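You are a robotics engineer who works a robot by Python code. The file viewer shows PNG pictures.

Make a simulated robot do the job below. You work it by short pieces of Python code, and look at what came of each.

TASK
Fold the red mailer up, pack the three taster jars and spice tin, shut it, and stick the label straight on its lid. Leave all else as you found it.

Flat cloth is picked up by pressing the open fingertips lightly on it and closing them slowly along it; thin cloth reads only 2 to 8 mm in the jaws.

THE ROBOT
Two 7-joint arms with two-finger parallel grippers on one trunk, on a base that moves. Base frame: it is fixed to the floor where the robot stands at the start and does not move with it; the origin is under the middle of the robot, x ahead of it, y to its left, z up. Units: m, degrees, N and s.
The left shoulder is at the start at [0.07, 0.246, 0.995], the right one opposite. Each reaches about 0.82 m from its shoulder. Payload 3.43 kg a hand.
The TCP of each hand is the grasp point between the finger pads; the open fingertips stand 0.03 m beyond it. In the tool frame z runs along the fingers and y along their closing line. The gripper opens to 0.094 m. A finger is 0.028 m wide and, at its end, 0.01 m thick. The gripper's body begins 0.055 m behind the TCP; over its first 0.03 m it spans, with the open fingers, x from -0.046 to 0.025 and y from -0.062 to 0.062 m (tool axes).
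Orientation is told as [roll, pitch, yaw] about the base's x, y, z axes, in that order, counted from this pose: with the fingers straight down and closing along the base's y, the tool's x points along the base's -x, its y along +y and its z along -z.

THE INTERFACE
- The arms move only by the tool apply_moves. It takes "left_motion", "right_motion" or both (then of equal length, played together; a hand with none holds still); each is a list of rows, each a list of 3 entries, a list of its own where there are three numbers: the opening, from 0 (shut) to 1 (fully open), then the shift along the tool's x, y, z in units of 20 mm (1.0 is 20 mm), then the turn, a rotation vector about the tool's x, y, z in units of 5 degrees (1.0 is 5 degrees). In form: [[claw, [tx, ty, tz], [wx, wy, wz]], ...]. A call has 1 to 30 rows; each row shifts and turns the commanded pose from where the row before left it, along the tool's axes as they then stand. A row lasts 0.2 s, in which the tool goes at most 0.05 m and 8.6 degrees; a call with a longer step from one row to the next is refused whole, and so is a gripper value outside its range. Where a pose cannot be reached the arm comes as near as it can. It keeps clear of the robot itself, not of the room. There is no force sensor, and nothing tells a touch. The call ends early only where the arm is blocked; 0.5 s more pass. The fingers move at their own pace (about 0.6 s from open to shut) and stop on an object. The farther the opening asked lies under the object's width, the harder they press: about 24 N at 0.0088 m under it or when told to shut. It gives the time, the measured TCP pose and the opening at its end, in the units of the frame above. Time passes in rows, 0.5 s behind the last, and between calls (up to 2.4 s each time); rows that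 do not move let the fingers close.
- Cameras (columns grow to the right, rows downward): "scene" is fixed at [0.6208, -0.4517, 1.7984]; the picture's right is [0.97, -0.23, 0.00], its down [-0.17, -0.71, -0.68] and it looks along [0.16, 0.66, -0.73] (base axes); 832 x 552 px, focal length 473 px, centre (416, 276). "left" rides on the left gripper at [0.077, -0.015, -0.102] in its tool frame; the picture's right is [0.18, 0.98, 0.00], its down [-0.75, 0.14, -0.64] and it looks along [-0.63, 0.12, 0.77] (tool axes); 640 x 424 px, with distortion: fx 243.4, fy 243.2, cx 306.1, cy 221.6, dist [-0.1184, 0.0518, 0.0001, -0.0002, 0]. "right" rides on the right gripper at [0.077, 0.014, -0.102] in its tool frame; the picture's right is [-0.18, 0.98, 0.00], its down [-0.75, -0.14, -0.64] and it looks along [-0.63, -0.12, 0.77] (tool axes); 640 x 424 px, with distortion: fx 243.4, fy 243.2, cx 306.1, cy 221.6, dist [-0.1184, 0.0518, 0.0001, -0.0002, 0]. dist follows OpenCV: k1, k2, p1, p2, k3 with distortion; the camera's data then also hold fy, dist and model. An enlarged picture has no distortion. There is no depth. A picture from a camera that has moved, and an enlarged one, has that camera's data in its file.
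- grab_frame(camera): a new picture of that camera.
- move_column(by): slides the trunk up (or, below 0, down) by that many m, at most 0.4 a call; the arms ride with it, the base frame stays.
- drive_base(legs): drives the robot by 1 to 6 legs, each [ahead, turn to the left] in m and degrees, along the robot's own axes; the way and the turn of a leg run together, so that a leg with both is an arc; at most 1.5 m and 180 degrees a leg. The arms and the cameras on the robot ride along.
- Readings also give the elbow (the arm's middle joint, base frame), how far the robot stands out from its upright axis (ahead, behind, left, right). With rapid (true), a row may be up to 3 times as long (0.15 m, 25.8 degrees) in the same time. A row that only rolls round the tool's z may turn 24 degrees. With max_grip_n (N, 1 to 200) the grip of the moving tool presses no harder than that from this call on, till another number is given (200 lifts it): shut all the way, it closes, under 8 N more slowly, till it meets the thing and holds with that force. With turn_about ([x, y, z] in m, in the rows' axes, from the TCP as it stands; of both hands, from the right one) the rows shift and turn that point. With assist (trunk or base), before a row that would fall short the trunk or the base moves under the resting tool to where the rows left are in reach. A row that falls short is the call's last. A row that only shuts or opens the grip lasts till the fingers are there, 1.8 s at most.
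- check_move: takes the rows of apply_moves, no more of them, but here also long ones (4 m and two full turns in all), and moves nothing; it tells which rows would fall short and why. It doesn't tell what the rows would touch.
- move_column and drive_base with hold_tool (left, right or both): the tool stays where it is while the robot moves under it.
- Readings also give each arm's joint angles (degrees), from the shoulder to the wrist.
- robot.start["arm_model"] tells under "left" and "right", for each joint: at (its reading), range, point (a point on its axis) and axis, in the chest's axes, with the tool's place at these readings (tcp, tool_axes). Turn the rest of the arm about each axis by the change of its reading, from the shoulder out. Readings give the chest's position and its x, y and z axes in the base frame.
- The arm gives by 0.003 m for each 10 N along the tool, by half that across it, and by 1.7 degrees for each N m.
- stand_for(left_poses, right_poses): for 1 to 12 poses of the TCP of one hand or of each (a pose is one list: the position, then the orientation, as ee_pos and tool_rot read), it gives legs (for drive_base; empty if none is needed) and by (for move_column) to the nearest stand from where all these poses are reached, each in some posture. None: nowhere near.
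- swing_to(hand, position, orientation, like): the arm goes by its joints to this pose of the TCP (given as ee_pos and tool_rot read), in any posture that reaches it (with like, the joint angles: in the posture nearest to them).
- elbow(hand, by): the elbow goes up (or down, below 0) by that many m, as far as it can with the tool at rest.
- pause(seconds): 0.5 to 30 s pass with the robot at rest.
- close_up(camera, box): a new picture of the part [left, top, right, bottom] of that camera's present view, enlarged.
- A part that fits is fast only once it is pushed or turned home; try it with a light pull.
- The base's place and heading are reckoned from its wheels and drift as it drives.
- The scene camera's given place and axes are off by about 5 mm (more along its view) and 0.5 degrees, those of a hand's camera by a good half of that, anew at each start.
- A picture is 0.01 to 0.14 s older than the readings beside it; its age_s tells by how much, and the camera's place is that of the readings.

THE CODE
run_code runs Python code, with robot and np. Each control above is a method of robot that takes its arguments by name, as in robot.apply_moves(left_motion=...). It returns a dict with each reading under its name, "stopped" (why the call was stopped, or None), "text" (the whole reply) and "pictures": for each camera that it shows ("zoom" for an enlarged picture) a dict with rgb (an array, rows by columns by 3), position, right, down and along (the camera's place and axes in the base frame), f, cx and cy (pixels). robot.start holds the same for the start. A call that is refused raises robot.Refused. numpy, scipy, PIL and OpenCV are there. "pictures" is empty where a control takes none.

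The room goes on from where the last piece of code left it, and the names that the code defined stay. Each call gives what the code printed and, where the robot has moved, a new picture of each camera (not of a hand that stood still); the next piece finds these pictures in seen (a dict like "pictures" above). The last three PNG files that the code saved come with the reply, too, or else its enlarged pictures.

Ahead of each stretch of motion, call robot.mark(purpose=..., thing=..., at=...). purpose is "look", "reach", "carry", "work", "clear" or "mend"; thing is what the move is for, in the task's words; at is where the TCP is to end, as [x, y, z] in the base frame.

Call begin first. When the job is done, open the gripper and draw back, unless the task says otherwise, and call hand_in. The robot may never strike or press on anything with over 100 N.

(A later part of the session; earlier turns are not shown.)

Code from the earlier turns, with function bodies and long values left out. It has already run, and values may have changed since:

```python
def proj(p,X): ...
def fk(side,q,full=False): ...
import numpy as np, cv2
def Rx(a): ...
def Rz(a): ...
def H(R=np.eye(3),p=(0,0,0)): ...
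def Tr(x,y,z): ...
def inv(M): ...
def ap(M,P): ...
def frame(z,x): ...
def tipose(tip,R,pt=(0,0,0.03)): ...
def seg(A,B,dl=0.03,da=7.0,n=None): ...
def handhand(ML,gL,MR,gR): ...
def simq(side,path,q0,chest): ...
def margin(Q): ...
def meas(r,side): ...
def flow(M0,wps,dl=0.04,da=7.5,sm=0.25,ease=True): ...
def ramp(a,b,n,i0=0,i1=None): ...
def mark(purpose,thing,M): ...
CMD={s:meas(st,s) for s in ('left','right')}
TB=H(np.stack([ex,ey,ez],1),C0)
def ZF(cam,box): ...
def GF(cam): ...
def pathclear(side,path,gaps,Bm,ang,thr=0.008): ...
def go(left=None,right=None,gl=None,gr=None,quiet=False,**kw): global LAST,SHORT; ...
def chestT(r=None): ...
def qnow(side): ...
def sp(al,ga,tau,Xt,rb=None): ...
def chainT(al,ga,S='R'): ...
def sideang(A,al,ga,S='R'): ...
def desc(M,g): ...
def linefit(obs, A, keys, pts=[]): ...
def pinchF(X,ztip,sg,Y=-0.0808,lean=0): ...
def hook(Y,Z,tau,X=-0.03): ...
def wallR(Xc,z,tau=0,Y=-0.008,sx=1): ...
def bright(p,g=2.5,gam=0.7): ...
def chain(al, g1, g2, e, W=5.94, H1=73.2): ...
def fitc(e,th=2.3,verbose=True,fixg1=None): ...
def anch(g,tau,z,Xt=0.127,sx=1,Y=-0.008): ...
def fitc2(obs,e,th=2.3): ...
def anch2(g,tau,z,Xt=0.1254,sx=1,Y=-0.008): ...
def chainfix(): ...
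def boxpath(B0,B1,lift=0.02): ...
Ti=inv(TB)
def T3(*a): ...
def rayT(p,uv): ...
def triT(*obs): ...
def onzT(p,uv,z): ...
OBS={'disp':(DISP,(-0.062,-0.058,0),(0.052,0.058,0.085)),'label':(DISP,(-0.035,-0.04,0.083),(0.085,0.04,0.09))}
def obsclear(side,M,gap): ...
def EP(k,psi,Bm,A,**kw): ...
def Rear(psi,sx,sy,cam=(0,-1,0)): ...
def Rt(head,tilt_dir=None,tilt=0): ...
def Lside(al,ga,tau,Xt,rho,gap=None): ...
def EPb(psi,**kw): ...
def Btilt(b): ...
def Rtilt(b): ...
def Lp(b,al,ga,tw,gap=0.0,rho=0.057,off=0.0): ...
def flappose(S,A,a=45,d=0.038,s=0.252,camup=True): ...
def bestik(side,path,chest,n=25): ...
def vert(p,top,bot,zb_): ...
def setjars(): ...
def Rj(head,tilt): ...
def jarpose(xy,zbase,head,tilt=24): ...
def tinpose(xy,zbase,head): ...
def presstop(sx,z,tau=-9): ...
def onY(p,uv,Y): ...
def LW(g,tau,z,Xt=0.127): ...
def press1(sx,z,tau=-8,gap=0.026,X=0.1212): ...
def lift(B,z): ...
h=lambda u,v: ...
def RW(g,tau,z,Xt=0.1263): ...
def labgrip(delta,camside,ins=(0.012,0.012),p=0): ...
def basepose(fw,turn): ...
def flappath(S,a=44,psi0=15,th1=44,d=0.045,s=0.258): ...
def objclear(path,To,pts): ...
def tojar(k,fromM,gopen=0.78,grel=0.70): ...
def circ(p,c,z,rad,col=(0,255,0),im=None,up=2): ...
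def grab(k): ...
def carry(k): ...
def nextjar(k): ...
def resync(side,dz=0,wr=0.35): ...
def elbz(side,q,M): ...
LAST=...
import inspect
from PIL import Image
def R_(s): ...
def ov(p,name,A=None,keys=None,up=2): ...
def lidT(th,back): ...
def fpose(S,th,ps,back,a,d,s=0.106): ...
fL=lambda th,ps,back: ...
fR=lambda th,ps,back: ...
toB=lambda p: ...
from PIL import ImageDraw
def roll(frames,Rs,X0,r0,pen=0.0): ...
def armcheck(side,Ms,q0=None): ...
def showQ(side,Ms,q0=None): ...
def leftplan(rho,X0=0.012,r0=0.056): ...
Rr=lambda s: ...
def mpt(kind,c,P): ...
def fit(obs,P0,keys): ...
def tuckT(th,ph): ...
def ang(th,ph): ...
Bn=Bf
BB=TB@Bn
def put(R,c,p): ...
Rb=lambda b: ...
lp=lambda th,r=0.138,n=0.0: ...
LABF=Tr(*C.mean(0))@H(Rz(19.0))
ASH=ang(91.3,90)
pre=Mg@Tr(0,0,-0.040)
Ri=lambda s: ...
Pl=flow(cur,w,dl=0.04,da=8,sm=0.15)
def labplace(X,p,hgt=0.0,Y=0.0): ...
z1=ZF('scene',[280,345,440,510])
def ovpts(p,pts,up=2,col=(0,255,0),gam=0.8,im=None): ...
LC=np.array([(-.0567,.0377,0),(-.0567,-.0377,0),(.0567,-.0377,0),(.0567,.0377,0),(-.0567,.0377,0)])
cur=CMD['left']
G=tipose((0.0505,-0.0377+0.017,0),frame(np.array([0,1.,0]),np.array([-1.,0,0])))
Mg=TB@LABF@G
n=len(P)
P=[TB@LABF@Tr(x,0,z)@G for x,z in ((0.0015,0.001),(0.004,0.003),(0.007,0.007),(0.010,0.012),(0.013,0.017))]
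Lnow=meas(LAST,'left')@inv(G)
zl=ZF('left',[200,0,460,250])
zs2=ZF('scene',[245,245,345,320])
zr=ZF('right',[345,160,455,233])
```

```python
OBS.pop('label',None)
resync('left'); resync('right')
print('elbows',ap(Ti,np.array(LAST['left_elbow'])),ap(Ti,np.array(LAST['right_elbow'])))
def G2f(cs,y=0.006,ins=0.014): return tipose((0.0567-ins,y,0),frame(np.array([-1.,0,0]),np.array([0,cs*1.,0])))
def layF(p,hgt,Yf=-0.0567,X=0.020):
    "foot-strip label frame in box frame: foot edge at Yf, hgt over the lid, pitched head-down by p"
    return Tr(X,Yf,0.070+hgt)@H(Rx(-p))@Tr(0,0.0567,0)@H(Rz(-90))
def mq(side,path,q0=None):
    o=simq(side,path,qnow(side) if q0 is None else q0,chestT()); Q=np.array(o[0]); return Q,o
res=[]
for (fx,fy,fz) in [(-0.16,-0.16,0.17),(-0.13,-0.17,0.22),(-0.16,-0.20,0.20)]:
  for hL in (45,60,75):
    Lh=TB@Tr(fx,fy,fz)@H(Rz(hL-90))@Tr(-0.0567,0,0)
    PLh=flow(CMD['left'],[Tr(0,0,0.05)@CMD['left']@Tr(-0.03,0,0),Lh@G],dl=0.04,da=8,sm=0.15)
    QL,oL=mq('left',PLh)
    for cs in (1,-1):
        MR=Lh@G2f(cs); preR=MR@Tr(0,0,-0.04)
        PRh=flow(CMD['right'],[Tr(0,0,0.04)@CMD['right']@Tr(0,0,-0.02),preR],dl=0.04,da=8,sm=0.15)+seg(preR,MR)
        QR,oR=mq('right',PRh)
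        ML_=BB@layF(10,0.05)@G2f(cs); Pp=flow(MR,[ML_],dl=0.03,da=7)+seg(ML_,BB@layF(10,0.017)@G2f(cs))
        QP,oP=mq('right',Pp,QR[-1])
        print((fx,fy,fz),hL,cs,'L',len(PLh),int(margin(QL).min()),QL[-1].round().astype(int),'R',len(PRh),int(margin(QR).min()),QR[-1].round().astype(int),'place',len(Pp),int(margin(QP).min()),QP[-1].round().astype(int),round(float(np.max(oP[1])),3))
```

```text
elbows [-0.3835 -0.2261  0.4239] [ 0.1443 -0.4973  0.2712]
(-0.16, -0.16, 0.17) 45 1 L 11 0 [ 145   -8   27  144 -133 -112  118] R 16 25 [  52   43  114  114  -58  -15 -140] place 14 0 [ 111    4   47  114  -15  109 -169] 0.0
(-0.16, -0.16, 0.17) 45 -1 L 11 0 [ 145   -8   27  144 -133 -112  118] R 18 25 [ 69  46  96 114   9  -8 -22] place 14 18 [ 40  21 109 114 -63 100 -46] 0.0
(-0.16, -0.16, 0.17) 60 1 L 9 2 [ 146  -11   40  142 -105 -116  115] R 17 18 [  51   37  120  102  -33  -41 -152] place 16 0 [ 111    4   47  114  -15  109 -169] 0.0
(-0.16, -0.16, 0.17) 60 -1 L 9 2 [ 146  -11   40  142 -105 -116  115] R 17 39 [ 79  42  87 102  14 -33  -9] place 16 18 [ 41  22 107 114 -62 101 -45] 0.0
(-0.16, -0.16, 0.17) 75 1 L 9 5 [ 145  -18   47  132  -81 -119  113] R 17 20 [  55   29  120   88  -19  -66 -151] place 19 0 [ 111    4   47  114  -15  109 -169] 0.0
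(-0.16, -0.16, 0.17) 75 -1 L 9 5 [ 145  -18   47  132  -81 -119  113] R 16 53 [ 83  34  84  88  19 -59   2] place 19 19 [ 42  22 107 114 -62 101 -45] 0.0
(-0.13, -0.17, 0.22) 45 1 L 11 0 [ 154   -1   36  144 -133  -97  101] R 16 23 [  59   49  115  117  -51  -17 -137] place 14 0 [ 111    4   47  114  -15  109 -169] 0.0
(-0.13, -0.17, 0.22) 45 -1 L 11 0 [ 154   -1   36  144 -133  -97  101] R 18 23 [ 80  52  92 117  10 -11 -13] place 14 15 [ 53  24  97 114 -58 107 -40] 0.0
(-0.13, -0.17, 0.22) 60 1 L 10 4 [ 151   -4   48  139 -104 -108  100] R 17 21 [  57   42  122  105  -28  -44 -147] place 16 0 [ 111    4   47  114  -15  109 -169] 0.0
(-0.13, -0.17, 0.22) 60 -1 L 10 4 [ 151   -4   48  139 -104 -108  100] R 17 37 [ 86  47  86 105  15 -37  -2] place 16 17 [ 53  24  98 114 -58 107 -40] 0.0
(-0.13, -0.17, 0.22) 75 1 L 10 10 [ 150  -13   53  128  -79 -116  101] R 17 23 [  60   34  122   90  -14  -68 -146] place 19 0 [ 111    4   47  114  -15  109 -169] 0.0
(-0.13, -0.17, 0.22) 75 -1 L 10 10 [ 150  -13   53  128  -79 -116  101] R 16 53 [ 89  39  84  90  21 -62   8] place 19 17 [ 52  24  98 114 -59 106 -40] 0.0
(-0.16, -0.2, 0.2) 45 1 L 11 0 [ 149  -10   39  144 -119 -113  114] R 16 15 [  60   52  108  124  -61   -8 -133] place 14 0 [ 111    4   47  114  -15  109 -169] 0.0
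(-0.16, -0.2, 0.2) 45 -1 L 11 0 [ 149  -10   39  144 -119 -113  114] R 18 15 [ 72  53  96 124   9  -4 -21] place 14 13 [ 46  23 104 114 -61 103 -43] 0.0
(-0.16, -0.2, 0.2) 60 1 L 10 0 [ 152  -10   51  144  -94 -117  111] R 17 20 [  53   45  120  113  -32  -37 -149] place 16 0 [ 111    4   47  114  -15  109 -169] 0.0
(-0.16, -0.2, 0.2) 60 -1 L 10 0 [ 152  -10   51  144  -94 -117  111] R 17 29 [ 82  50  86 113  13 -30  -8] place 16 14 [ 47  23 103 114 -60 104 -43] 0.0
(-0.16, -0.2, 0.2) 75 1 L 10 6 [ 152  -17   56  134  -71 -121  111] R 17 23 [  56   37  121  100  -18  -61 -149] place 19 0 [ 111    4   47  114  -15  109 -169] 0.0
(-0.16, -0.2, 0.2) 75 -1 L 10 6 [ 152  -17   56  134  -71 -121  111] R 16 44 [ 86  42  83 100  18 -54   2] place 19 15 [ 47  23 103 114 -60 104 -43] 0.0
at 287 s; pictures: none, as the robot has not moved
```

```python
import types
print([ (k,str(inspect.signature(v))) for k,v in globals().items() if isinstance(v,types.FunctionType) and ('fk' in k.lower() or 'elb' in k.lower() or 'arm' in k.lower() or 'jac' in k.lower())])
print(len(oP),[np.shape(x) for x in oP])
cs=-1
for (fx,fy,fz) in [(-0.20,-0.08,0.18),(-0.16,-0.08,0.19),(-0.14,-0.11,0.19),(-0.24,-0.05,0.18),(-0.10,-0.08,0.19)]:
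  for hL in (55,70,85):
    Lh=TB@Tr(fx,fy,fz)@H(Rz(hL-90))@Tr(-0.0567,0,0)
    PLh=flow(CMD['left'],[Tr(0,0,0.05)@CMD['left']@Tr(-0.03,0,0),Lh@G],dl=0.04,da=8,sm=0.15)
    QL,oL=mq('left',PLh)
    MR=Lh@G2f(cs); preR=MR@Tr(0,0,-0.04)
    PRh=flow(CMD['right'],[Tr(0,0,0.04)@CMD['right']@Tr(0,0,-0.02),preR],dl=0.04,da=8,sm=0.15)+seg(preR,MR)
    QR,oR=mq('right',PRh)
    ML_=BB@layF(10,0.05)@G2f(cs); Pp=flow(MR,[ML_],dl=0.03,da=7)+seg(ML_,BB@layF(10,0.017)@G2f(cs))
    QP,oP=mq('right',Pp,QR[-1])
    print((fx,fy,fz),hL,'L',len(PLh),int(margin(QL).min()),QL[-1].round().astype(int),'R',len(PRh),int(margin(QR).min()),QR[-1].round().astype(int),'place',len(Pp),int(margin(QP).min()),QP[-1].round().astype(int),np.abs(np.diff(QP,axis=0)).max().round())
```

```text
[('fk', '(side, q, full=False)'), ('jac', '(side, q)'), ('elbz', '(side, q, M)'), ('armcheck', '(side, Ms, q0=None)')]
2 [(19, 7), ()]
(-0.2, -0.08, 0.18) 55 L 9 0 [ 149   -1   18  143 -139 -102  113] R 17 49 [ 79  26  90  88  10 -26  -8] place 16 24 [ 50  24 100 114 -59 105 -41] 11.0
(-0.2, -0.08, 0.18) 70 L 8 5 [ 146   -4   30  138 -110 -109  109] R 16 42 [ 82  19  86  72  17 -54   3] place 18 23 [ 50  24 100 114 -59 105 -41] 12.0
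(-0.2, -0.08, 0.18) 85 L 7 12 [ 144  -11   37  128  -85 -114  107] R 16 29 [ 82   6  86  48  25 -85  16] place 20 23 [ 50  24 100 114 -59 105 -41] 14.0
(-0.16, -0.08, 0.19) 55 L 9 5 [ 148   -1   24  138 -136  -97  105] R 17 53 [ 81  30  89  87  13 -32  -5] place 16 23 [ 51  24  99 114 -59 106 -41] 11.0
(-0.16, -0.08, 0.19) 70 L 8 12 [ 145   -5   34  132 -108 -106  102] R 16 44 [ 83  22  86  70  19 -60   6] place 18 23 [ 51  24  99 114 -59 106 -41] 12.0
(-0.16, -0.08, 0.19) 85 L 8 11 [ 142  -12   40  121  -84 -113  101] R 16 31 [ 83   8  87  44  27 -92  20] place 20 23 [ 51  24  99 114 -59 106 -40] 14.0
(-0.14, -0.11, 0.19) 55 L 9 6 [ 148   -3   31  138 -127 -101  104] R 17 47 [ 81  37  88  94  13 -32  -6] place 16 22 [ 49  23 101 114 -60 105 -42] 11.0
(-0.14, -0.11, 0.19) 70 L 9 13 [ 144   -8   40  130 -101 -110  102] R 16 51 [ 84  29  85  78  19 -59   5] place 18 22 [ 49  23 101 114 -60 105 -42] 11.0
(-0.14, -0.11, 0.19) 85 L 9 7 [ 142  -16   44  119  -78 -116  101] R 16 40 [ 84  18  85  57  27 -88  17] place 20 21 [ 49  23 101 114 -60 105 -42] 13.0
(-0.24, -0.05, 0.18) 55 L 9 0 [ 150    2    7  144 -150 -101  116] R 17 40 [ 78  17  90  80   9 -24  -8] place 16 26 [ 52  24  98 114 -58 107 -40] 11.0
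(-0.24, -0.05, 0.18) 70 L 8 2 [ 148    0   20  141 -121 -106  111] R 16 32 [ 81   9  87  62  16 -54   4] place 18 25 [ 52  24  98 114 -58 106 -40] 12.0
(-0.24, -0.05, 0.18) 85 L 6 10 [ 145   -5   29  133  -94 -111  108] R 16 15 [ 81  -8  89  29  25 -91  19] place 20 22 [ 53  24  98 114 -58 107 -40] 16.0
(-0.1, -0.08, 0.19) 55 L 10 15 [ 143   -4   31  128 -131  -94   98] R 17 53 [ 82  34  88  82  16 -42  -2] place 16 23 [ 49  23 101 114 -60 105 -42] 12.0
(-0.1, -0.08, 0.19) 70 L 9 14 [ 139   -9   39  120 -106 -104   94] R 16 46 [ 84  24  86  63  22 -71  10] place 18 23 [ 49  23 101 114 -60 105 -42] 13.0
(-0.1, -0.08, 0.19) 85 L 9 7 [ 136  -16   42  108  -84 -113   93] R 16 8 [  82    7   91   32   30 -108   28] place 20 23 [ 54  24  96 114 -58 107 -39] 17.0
at 287 s; pictures: none, as the robot has not moved
```

```python
o=fk('right',qnow('right'),full=True); print(type(o),[np.shape(x) for x in o])
Lh=TB@Tr(-0.135,-0.09,0.185)@H(Rz(66-90))@Tr(-0.0567,0,0); G2=G2f(-1,y=0.007)
PLh=flow(CMD['left'],[Tr(0,0,0.055)@CMD['left']@Tr(-0.035,0,0),Lh@G],dl=0.03,da=7,sm=0.15)
MR=Lh@G2; preR=MR@Tr(0,0,-0.04)
PRh=flow(CMD['right'],[Tr(0,0,0.035)@CMD['right']@Tr(0,0,-0.015),preR],dl=0.04,da=8,sm=0.15)
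print(len(PLh),len(PRh))
QL,_=mq('left',PLh); QR,_=mq('right',PRh+seg(preR,MR)); ML_=BB@layF(10,0.05)@G2; Pp=flow(MR,[ML_],dl=0.03,da=7)+seg(ML_,BB@layF(8,0.013)@G2); QP,_=mq('right',Pp,QR[-1])
print(margin(QL),margin(QR),margin(QP))
ch=chestT()
def joints(side,q):
    o=fk(side,q,full=True); return ap(Ti@ch,np.array(o[1]))
try:
    for q in (qnow('right'),QR[-1],QP[len(QP)//2],QP[-1]): print(joints('right',q).round(3).tolist())
except Exception as e: print(e,o)
print(handhand(Lh@G,0.0,MR,0.024),handhand(Lh@G,0.024,MR,0.0))
pathclear('right',PRh,0.25,Bn,ASH,0.02); pathclear('right',Pp,0.0,Bn,ASH,0.012); pathclear('left',PLh,0,Bn,ASH,0.02)
```

```text
<class 'tuple'> [(3,), (3, 3), (7, 3)]
11 14
[ 26.9467  16.9702 111.7897  14.0659  52.4563  53.5566  59.9426] [ 75.4966  50.5451  60.5875  56.0957 144.1436  78.0891 123.9393] [ 87.462   46.097   38.5051  23.0967 101.7139  56.2643 125.1045]
[[0.544, -1.086, 0.253], [-0.643, -1.213, 1.012], [-0.698, -1.261, -0.4]]
[[-0.818, -1.487, 0.188], [-0.378, -0.687, 1.269], [-1.214, -0.132, 0.272]]
[[-0.719, -1.082, 1.069], [0.019, 0.107, 0.866], [-1.19, -0.103, 0.164]]
[[-0.449, -0.528, 1.262], [0.147, 0.261, 0.251], [-1.205, -0.137, 0.133]]
(np.float64(0.0138), 'tip+', 'tip+') (np.float64(0.0138), 'tip+', 'tip+')
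  row 16 [('tip-', 'front', 6.9), ('fin-', 'front', -1.5), ('tip+', 'lid', 11.6), ('tip-', 'lid', 2.0), ('fin-', 'lid', 1.8), ('tip-', 'tuck', 7.0), ('fin-', 'tuck', 1.9)] table 0.0371 body
at 287 s; pictures: none, as the robot has not moved
```

```python
def joints(side,q): return ap(Ti@chestT(),np.array(fk(side,q,full=True)[2]))
for q in (qnow('right'),QR[-1],QP[len(QP)//2],QP[-1]): print(joints('right',q)[[0,3,5]].round(3).tolist())
PLh=flow(CMD['left'],[Tr(0,0,0.058)@CMD['left']@Tr(-0.025,0,0),Lh@G],dl=0.024,da=6,sm=0.15)
n=max(len(PLh),len(PRh)); print(len(PLh),len(PRh))
A_=PLh+[PLh[-1]]*(n-len(PLh)); B_=[CMD['right']]*(n-len(PRh))+PRh
hh=min(handhand(a,0,b,0.024)[0] for a,b in zip(A_,B_)); print(hh)
assert hh>0.02
mark('carry','label',A_[-1])
r=go(left=A_,right=B_,gl=0.0,gr=ramp(0.0,0.27,n,4,10))
Lnow=meas(LAST,'left')@inv(G)
pr=GF('right'); zs2=ZF('scene',[290,340,400,430]); pl=GF('left')
ovpts(pr,[ap(Lnow,LC)]).save('a.png'); ovpts(zs2,[ap(Lnow,LC)]).save('b.png'); ovpts(pl,[ap(Lnow,LC)]).save('c.png')
```

```text
[[-0.149, -0.638, 0.272], [0.143, -0.495, 0.272], [0.154, -0.16, 0.25]]
[[-0.149, -0.638, 0.272], [0.136, -0.489, 0.236], [0.056, -0.167, 0.185]]
[[-0.149, -0.638, 0.272], [0.15, -0.573, 0.136], [-0.065, -0.317, 0.168]]
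[[-0.149, -0.638, 0.272], [0.091, -0.531, 0.09], [-0.169, -0.319, 0.112]]
13 14
0.0229
left T [-162.5 -131.4  185.3] err(T axes) ee [-0.9  1.6  1. ] cam [-1.4  2.9 -0.2] deg [-0.2  0.1  0.2] gap 0.0 q [ 142   -5   35  130 -112 -105  100]
right T [ -82.1 -107.2  184. ] err(T axes) ee [-1.2 -1.2 -1. ] cam [-1.  -0.5 -1. ] deg [ 0.  -0.3  0.1] gap 0.0252 q [ 83  33  86  77  19 -60   5]
t 291.1 chest z 1.0947 stopped None
at 291 s; pictures: scene, right, left, a.png, b.png, c.png
```

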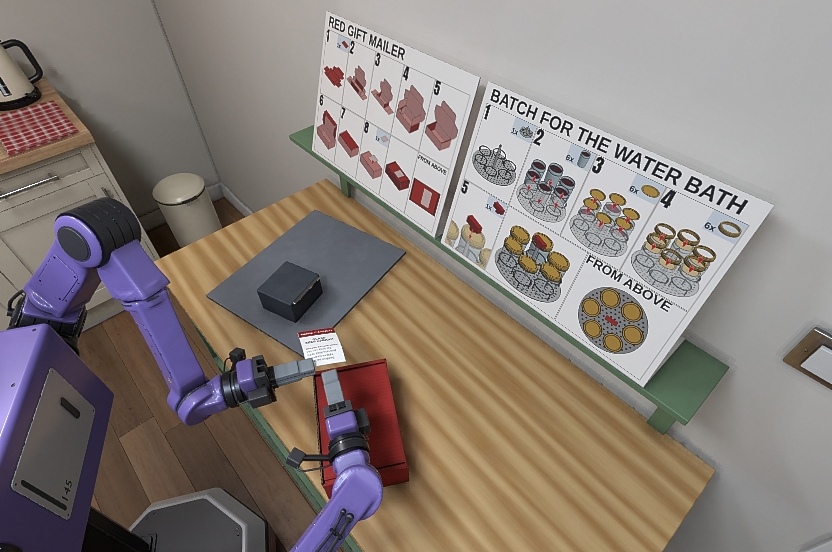

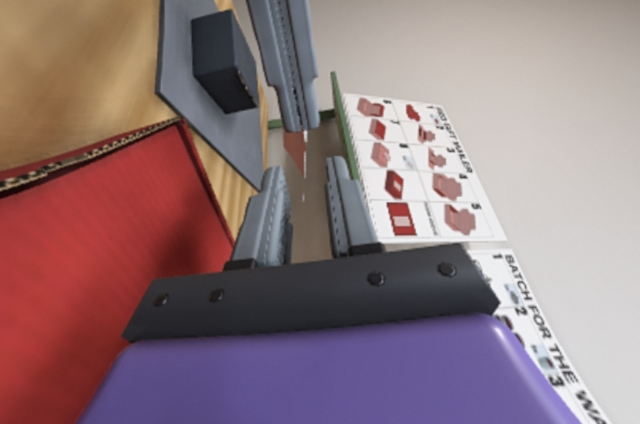

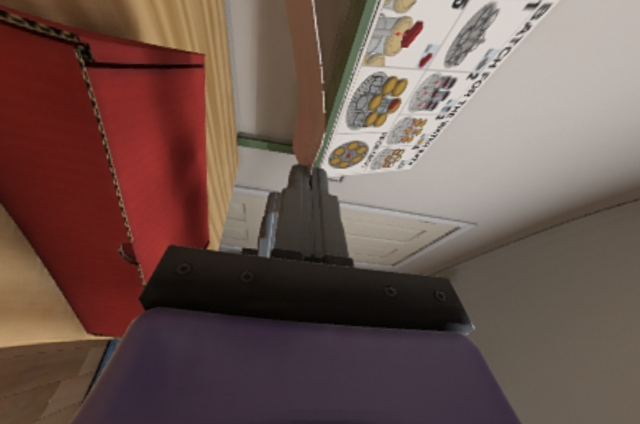

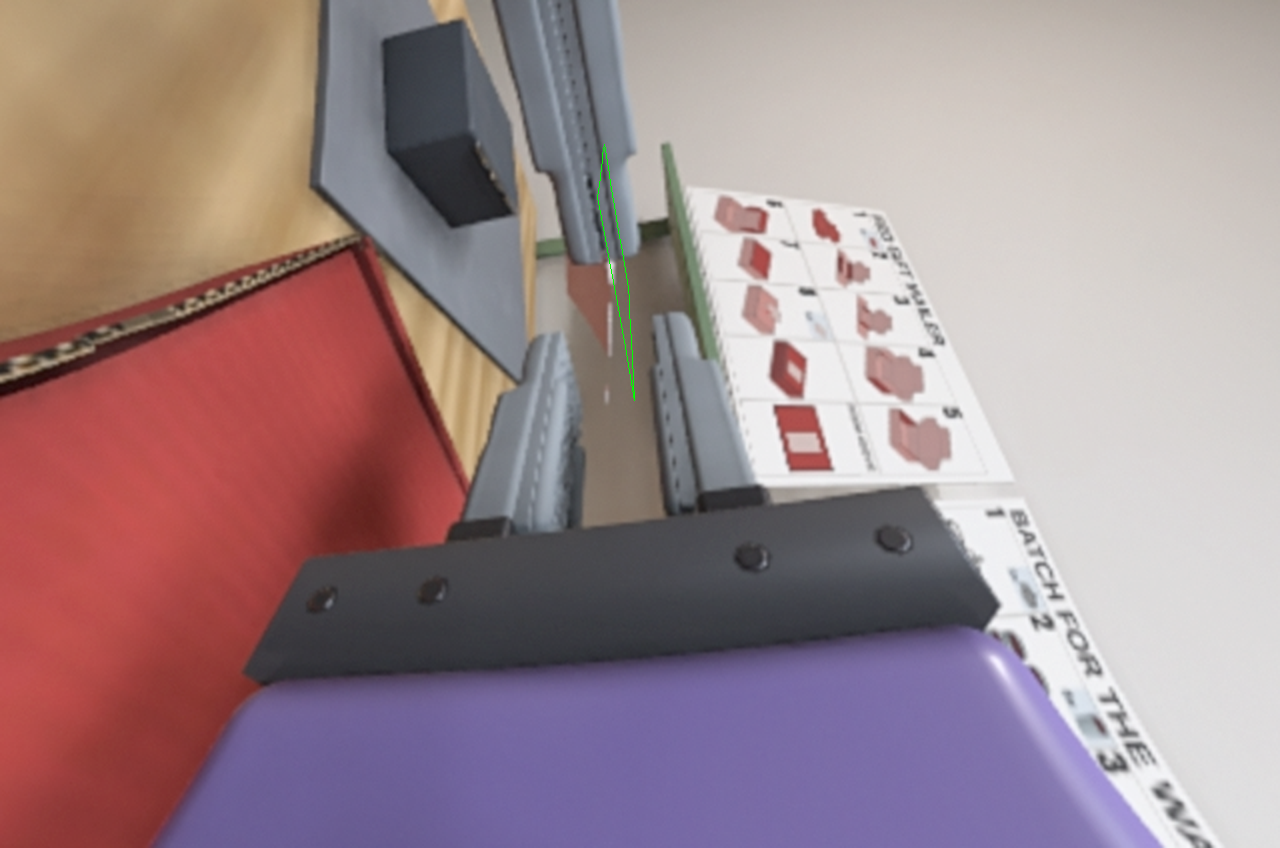

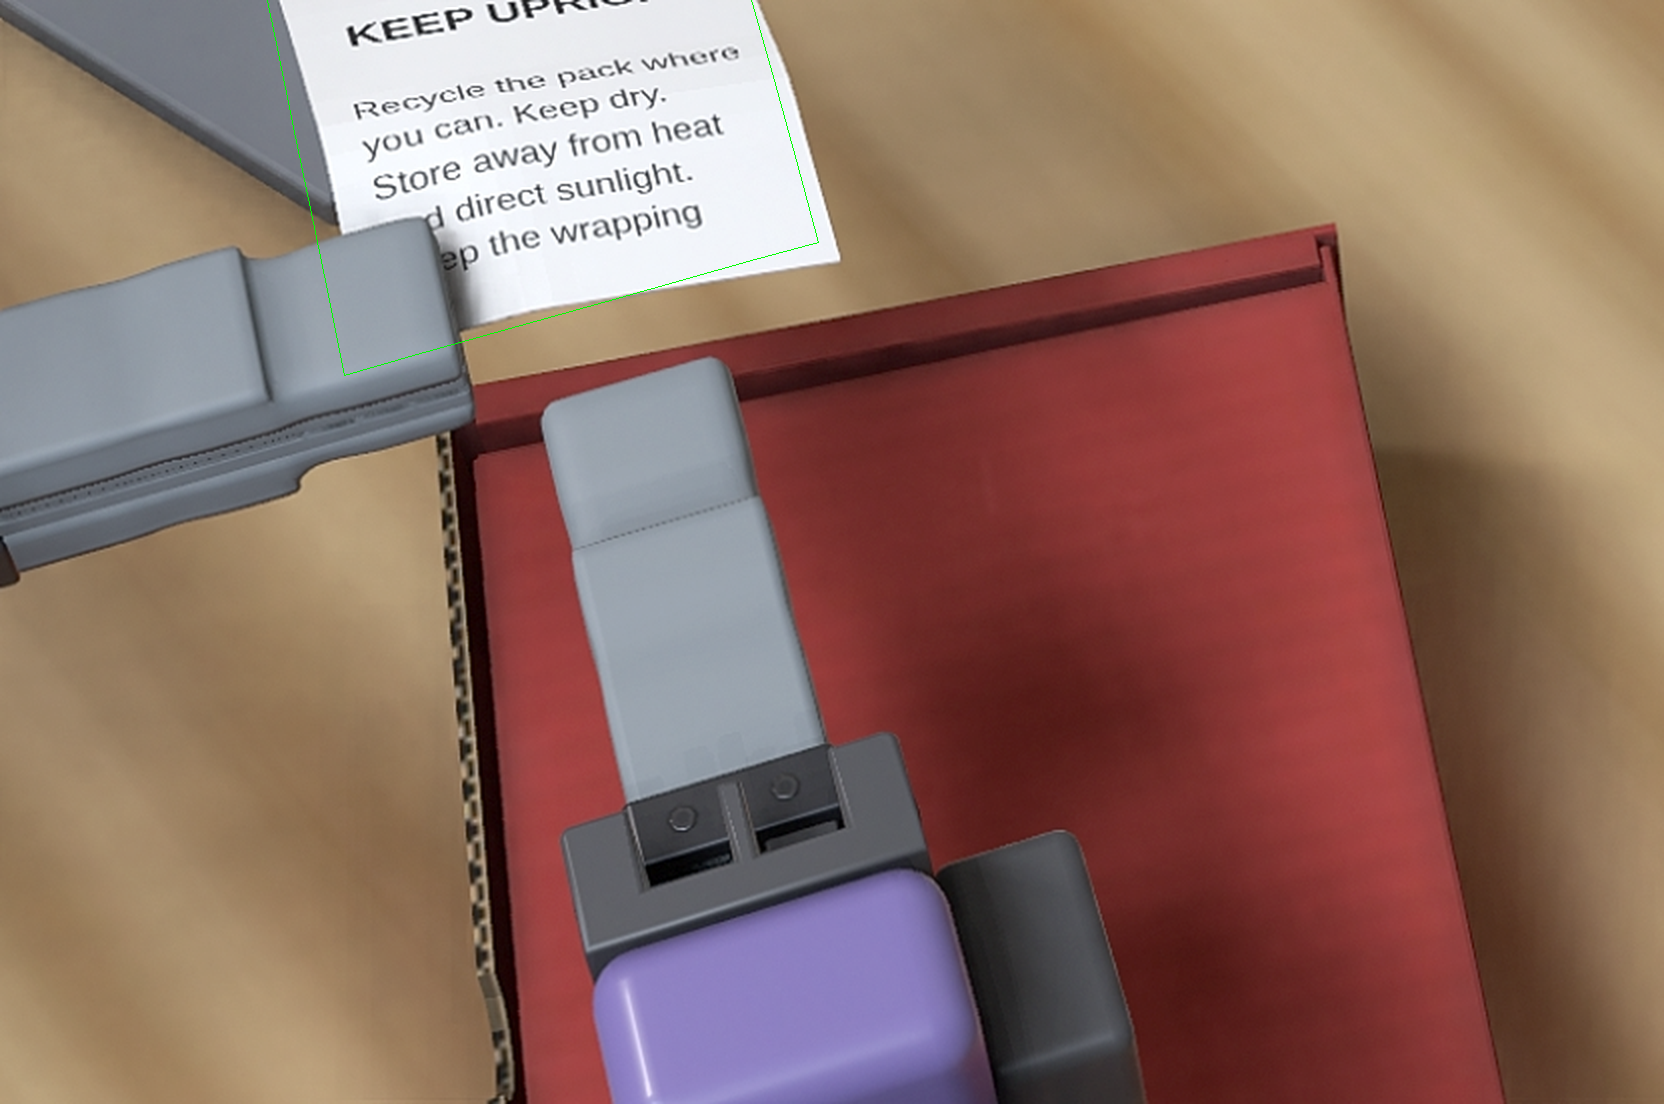

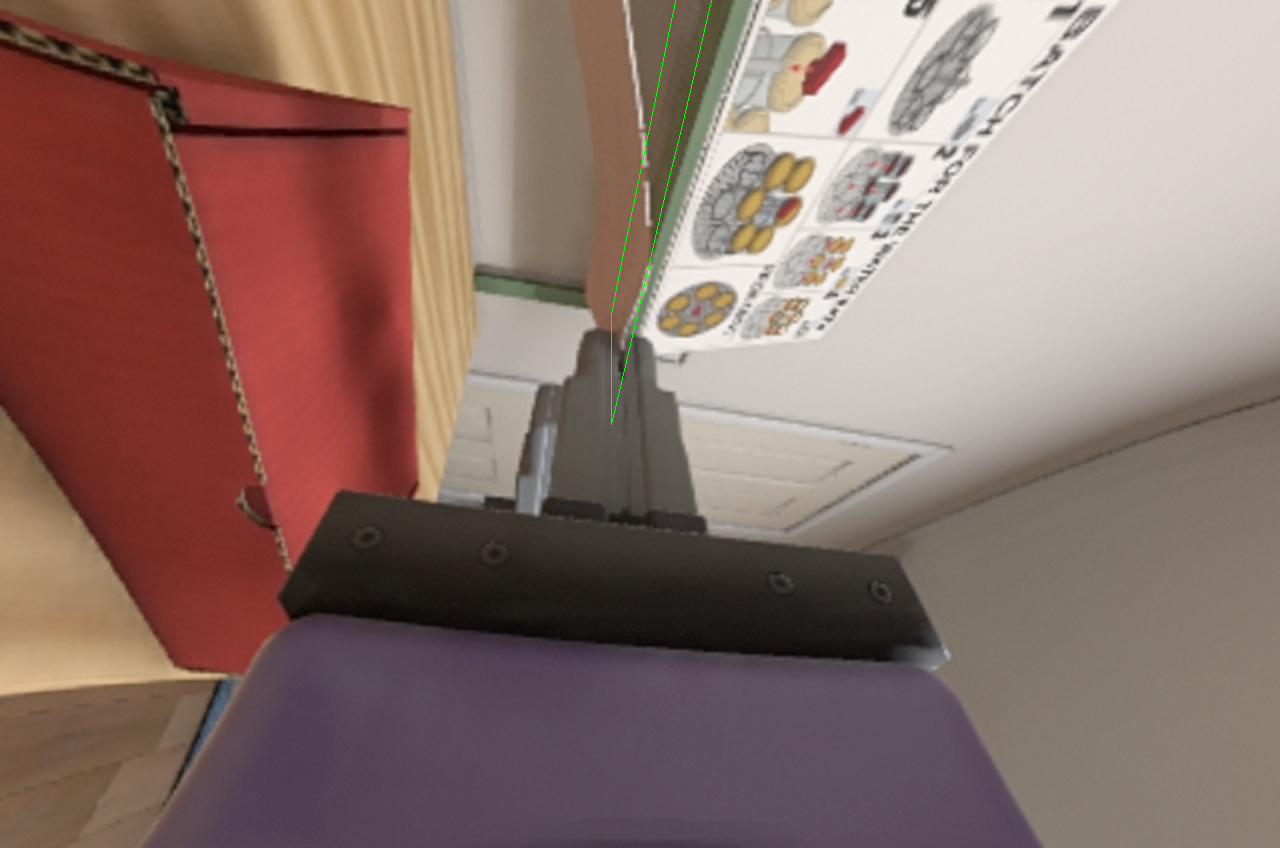

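```python
zs3=ZF('scene',[290,322,360,378]); zr=ZF('right',[250,110,360,220])
ovpts(zs3,[]).save('a.png'); ovpts(zr,[]).save('b.png')
t=triT((zs2,h(839,261)),(pr,h(607,402))); print(t, ap(inv(Ti@Lnow),t[0])*1000)
t2=triT((zs2,h(839,261)),(pl,h(587,305))); print(t2, ap(inv(Ti@Lnow),t2[0])*1000)
for uv,z in (((463,328),0.184),((339,235),0.185),((326,148),0.184),((789,72),0.176)): print(uv,ap(inv(Ti@Lnow),onzT(zs2,h(*uv),z))*1000)
```

```text
(array([-0.1234, -0.0503,  0.174 ]), np.float64(0.000698917748540502)) [ 52.8953  39.9163 -11.6382]
(array([-0.1215, -0.0509,  0.1752]), np.float64(0.0005496006341650469)) [ 54.8561  40.1969 -10.4652]
(463, 328) [ 52.927  -18.6841  -1.8883]
(339, 235) [ 30.1326 -34.2325  -0.9425]
(326, 148) [ 12.2948 -33.5162  -1.94  ]
(789, 72) [16.4489 40.6949 -9.681 ]
at 291 s; pictures: a.png, b.png
```

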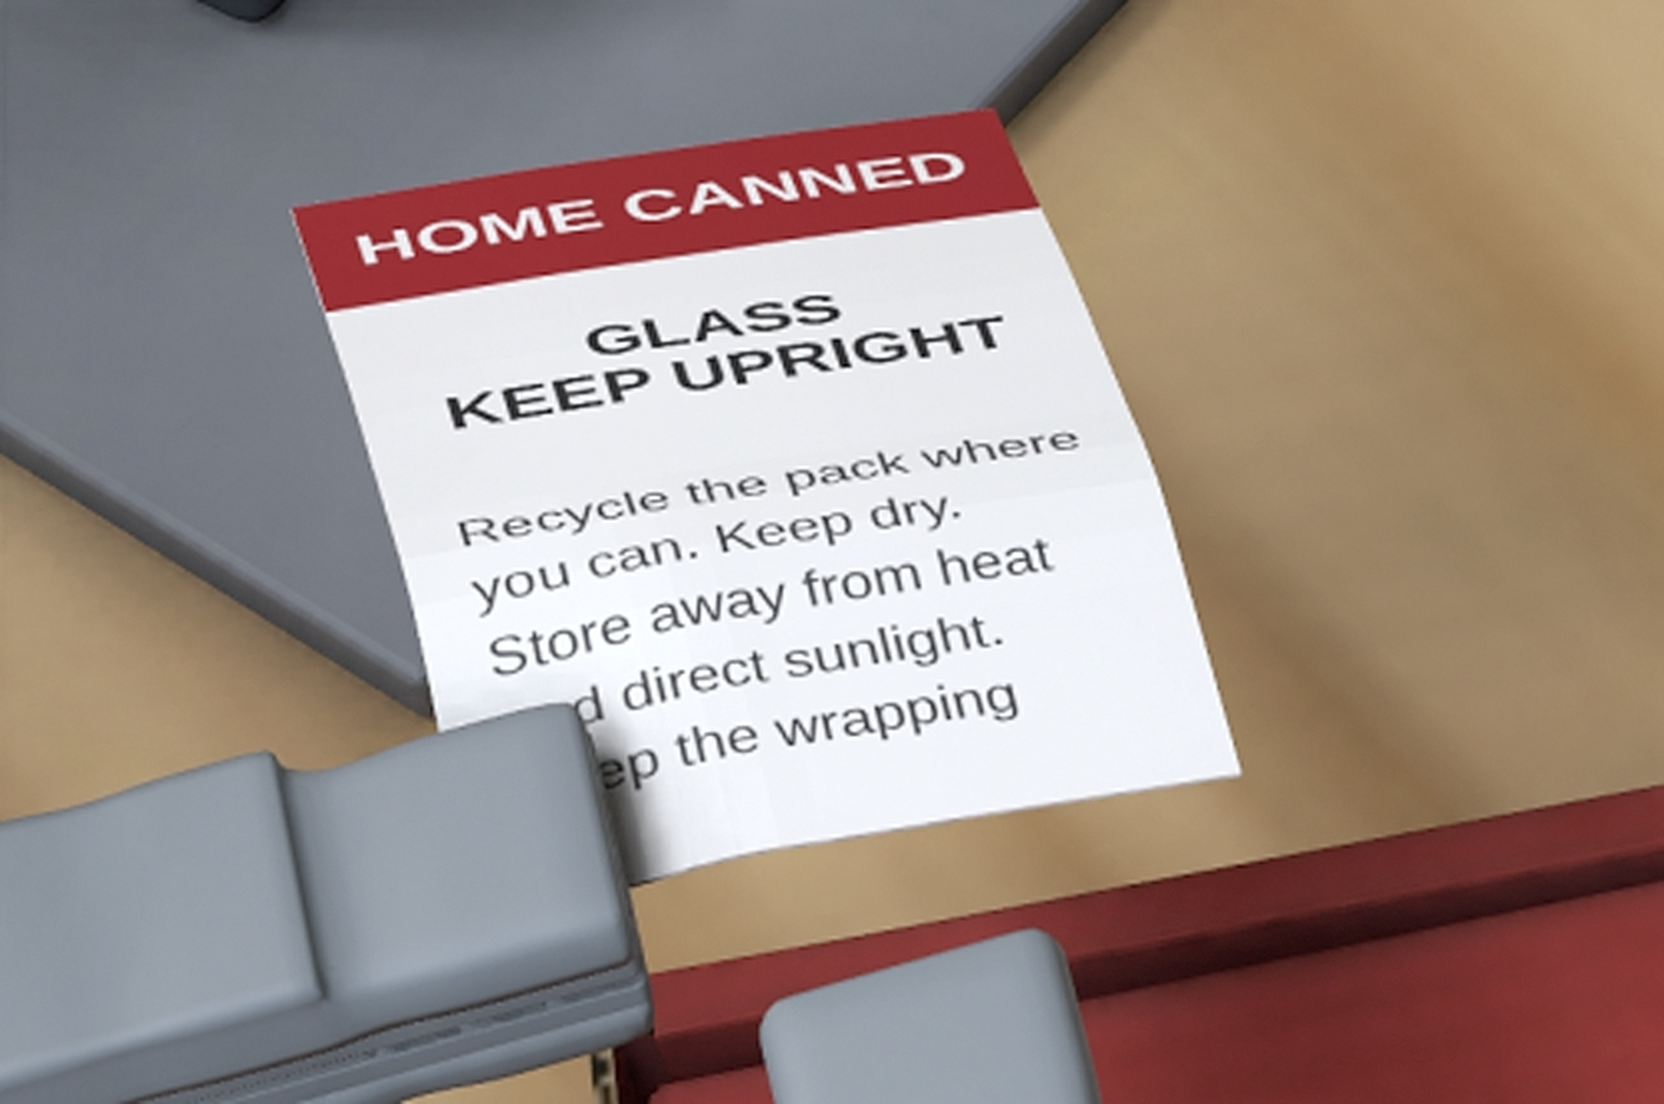

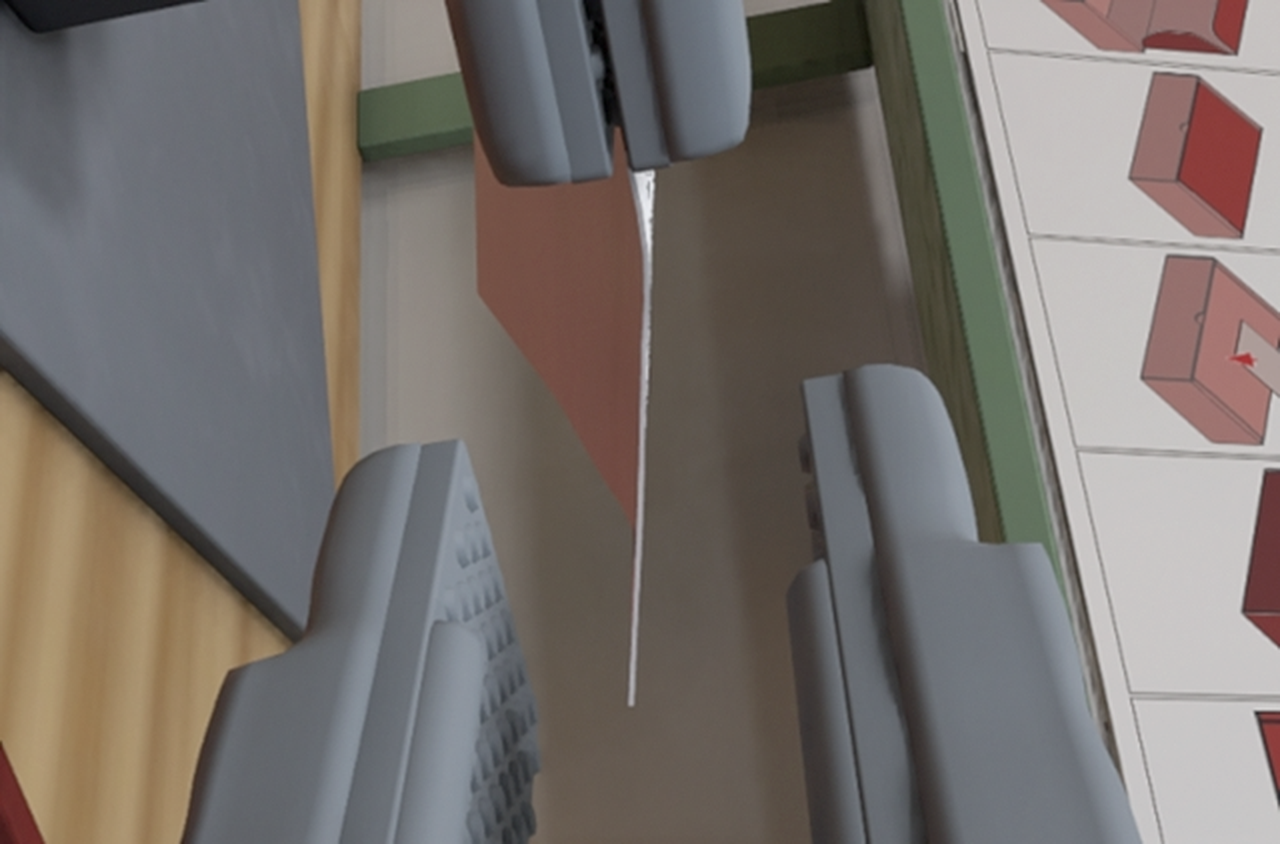

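```python
resync('right'); resync('left')
Lnow=CMD['left']@inv(G)
Lf=Lnow@Tr(-0.003,0.003,-0.002)          # label frame as it now lies
G2=G2f(-1,y=0.0,ins=0.019); MR=Lf@G2
P=flow(CMD['right'],[MR@Tr(0,0,-0.026),MR],dl=0.016); n=len(P)
print(handhand(CMD['left'],0,MR,0.0),n)
mark('reach','label',MR)
r=go(right=P+[MR]*4,gr=[0.27]*(n+1)+[0.12,0.0,0.0])
zs3=ZF('scene',[290,322,360,378]); zr=ZF('right',[250,110,360,220])
ovpts(zs3,[ap(meas(LAST,'right')@inv(G2),LC)]).save('a.png'); ovpts(zr,[]).save('b.png')
```

```text
(np.float64(0.0097), 'tip-', 'tip-') 5
right T [-127.6  -88.7  184.7] err(T axes) ee [-0.4 -0.6  1.6] cam [0.2 0.  0.9] deg [-0.3 -0.   0.1] gap 0.0004 q [ 83  27  86  75  18 -54   3]
t 293.4 chest z 1.0947 stopped None
at 293 s; pictures: scene, right, a.png, b.png
```

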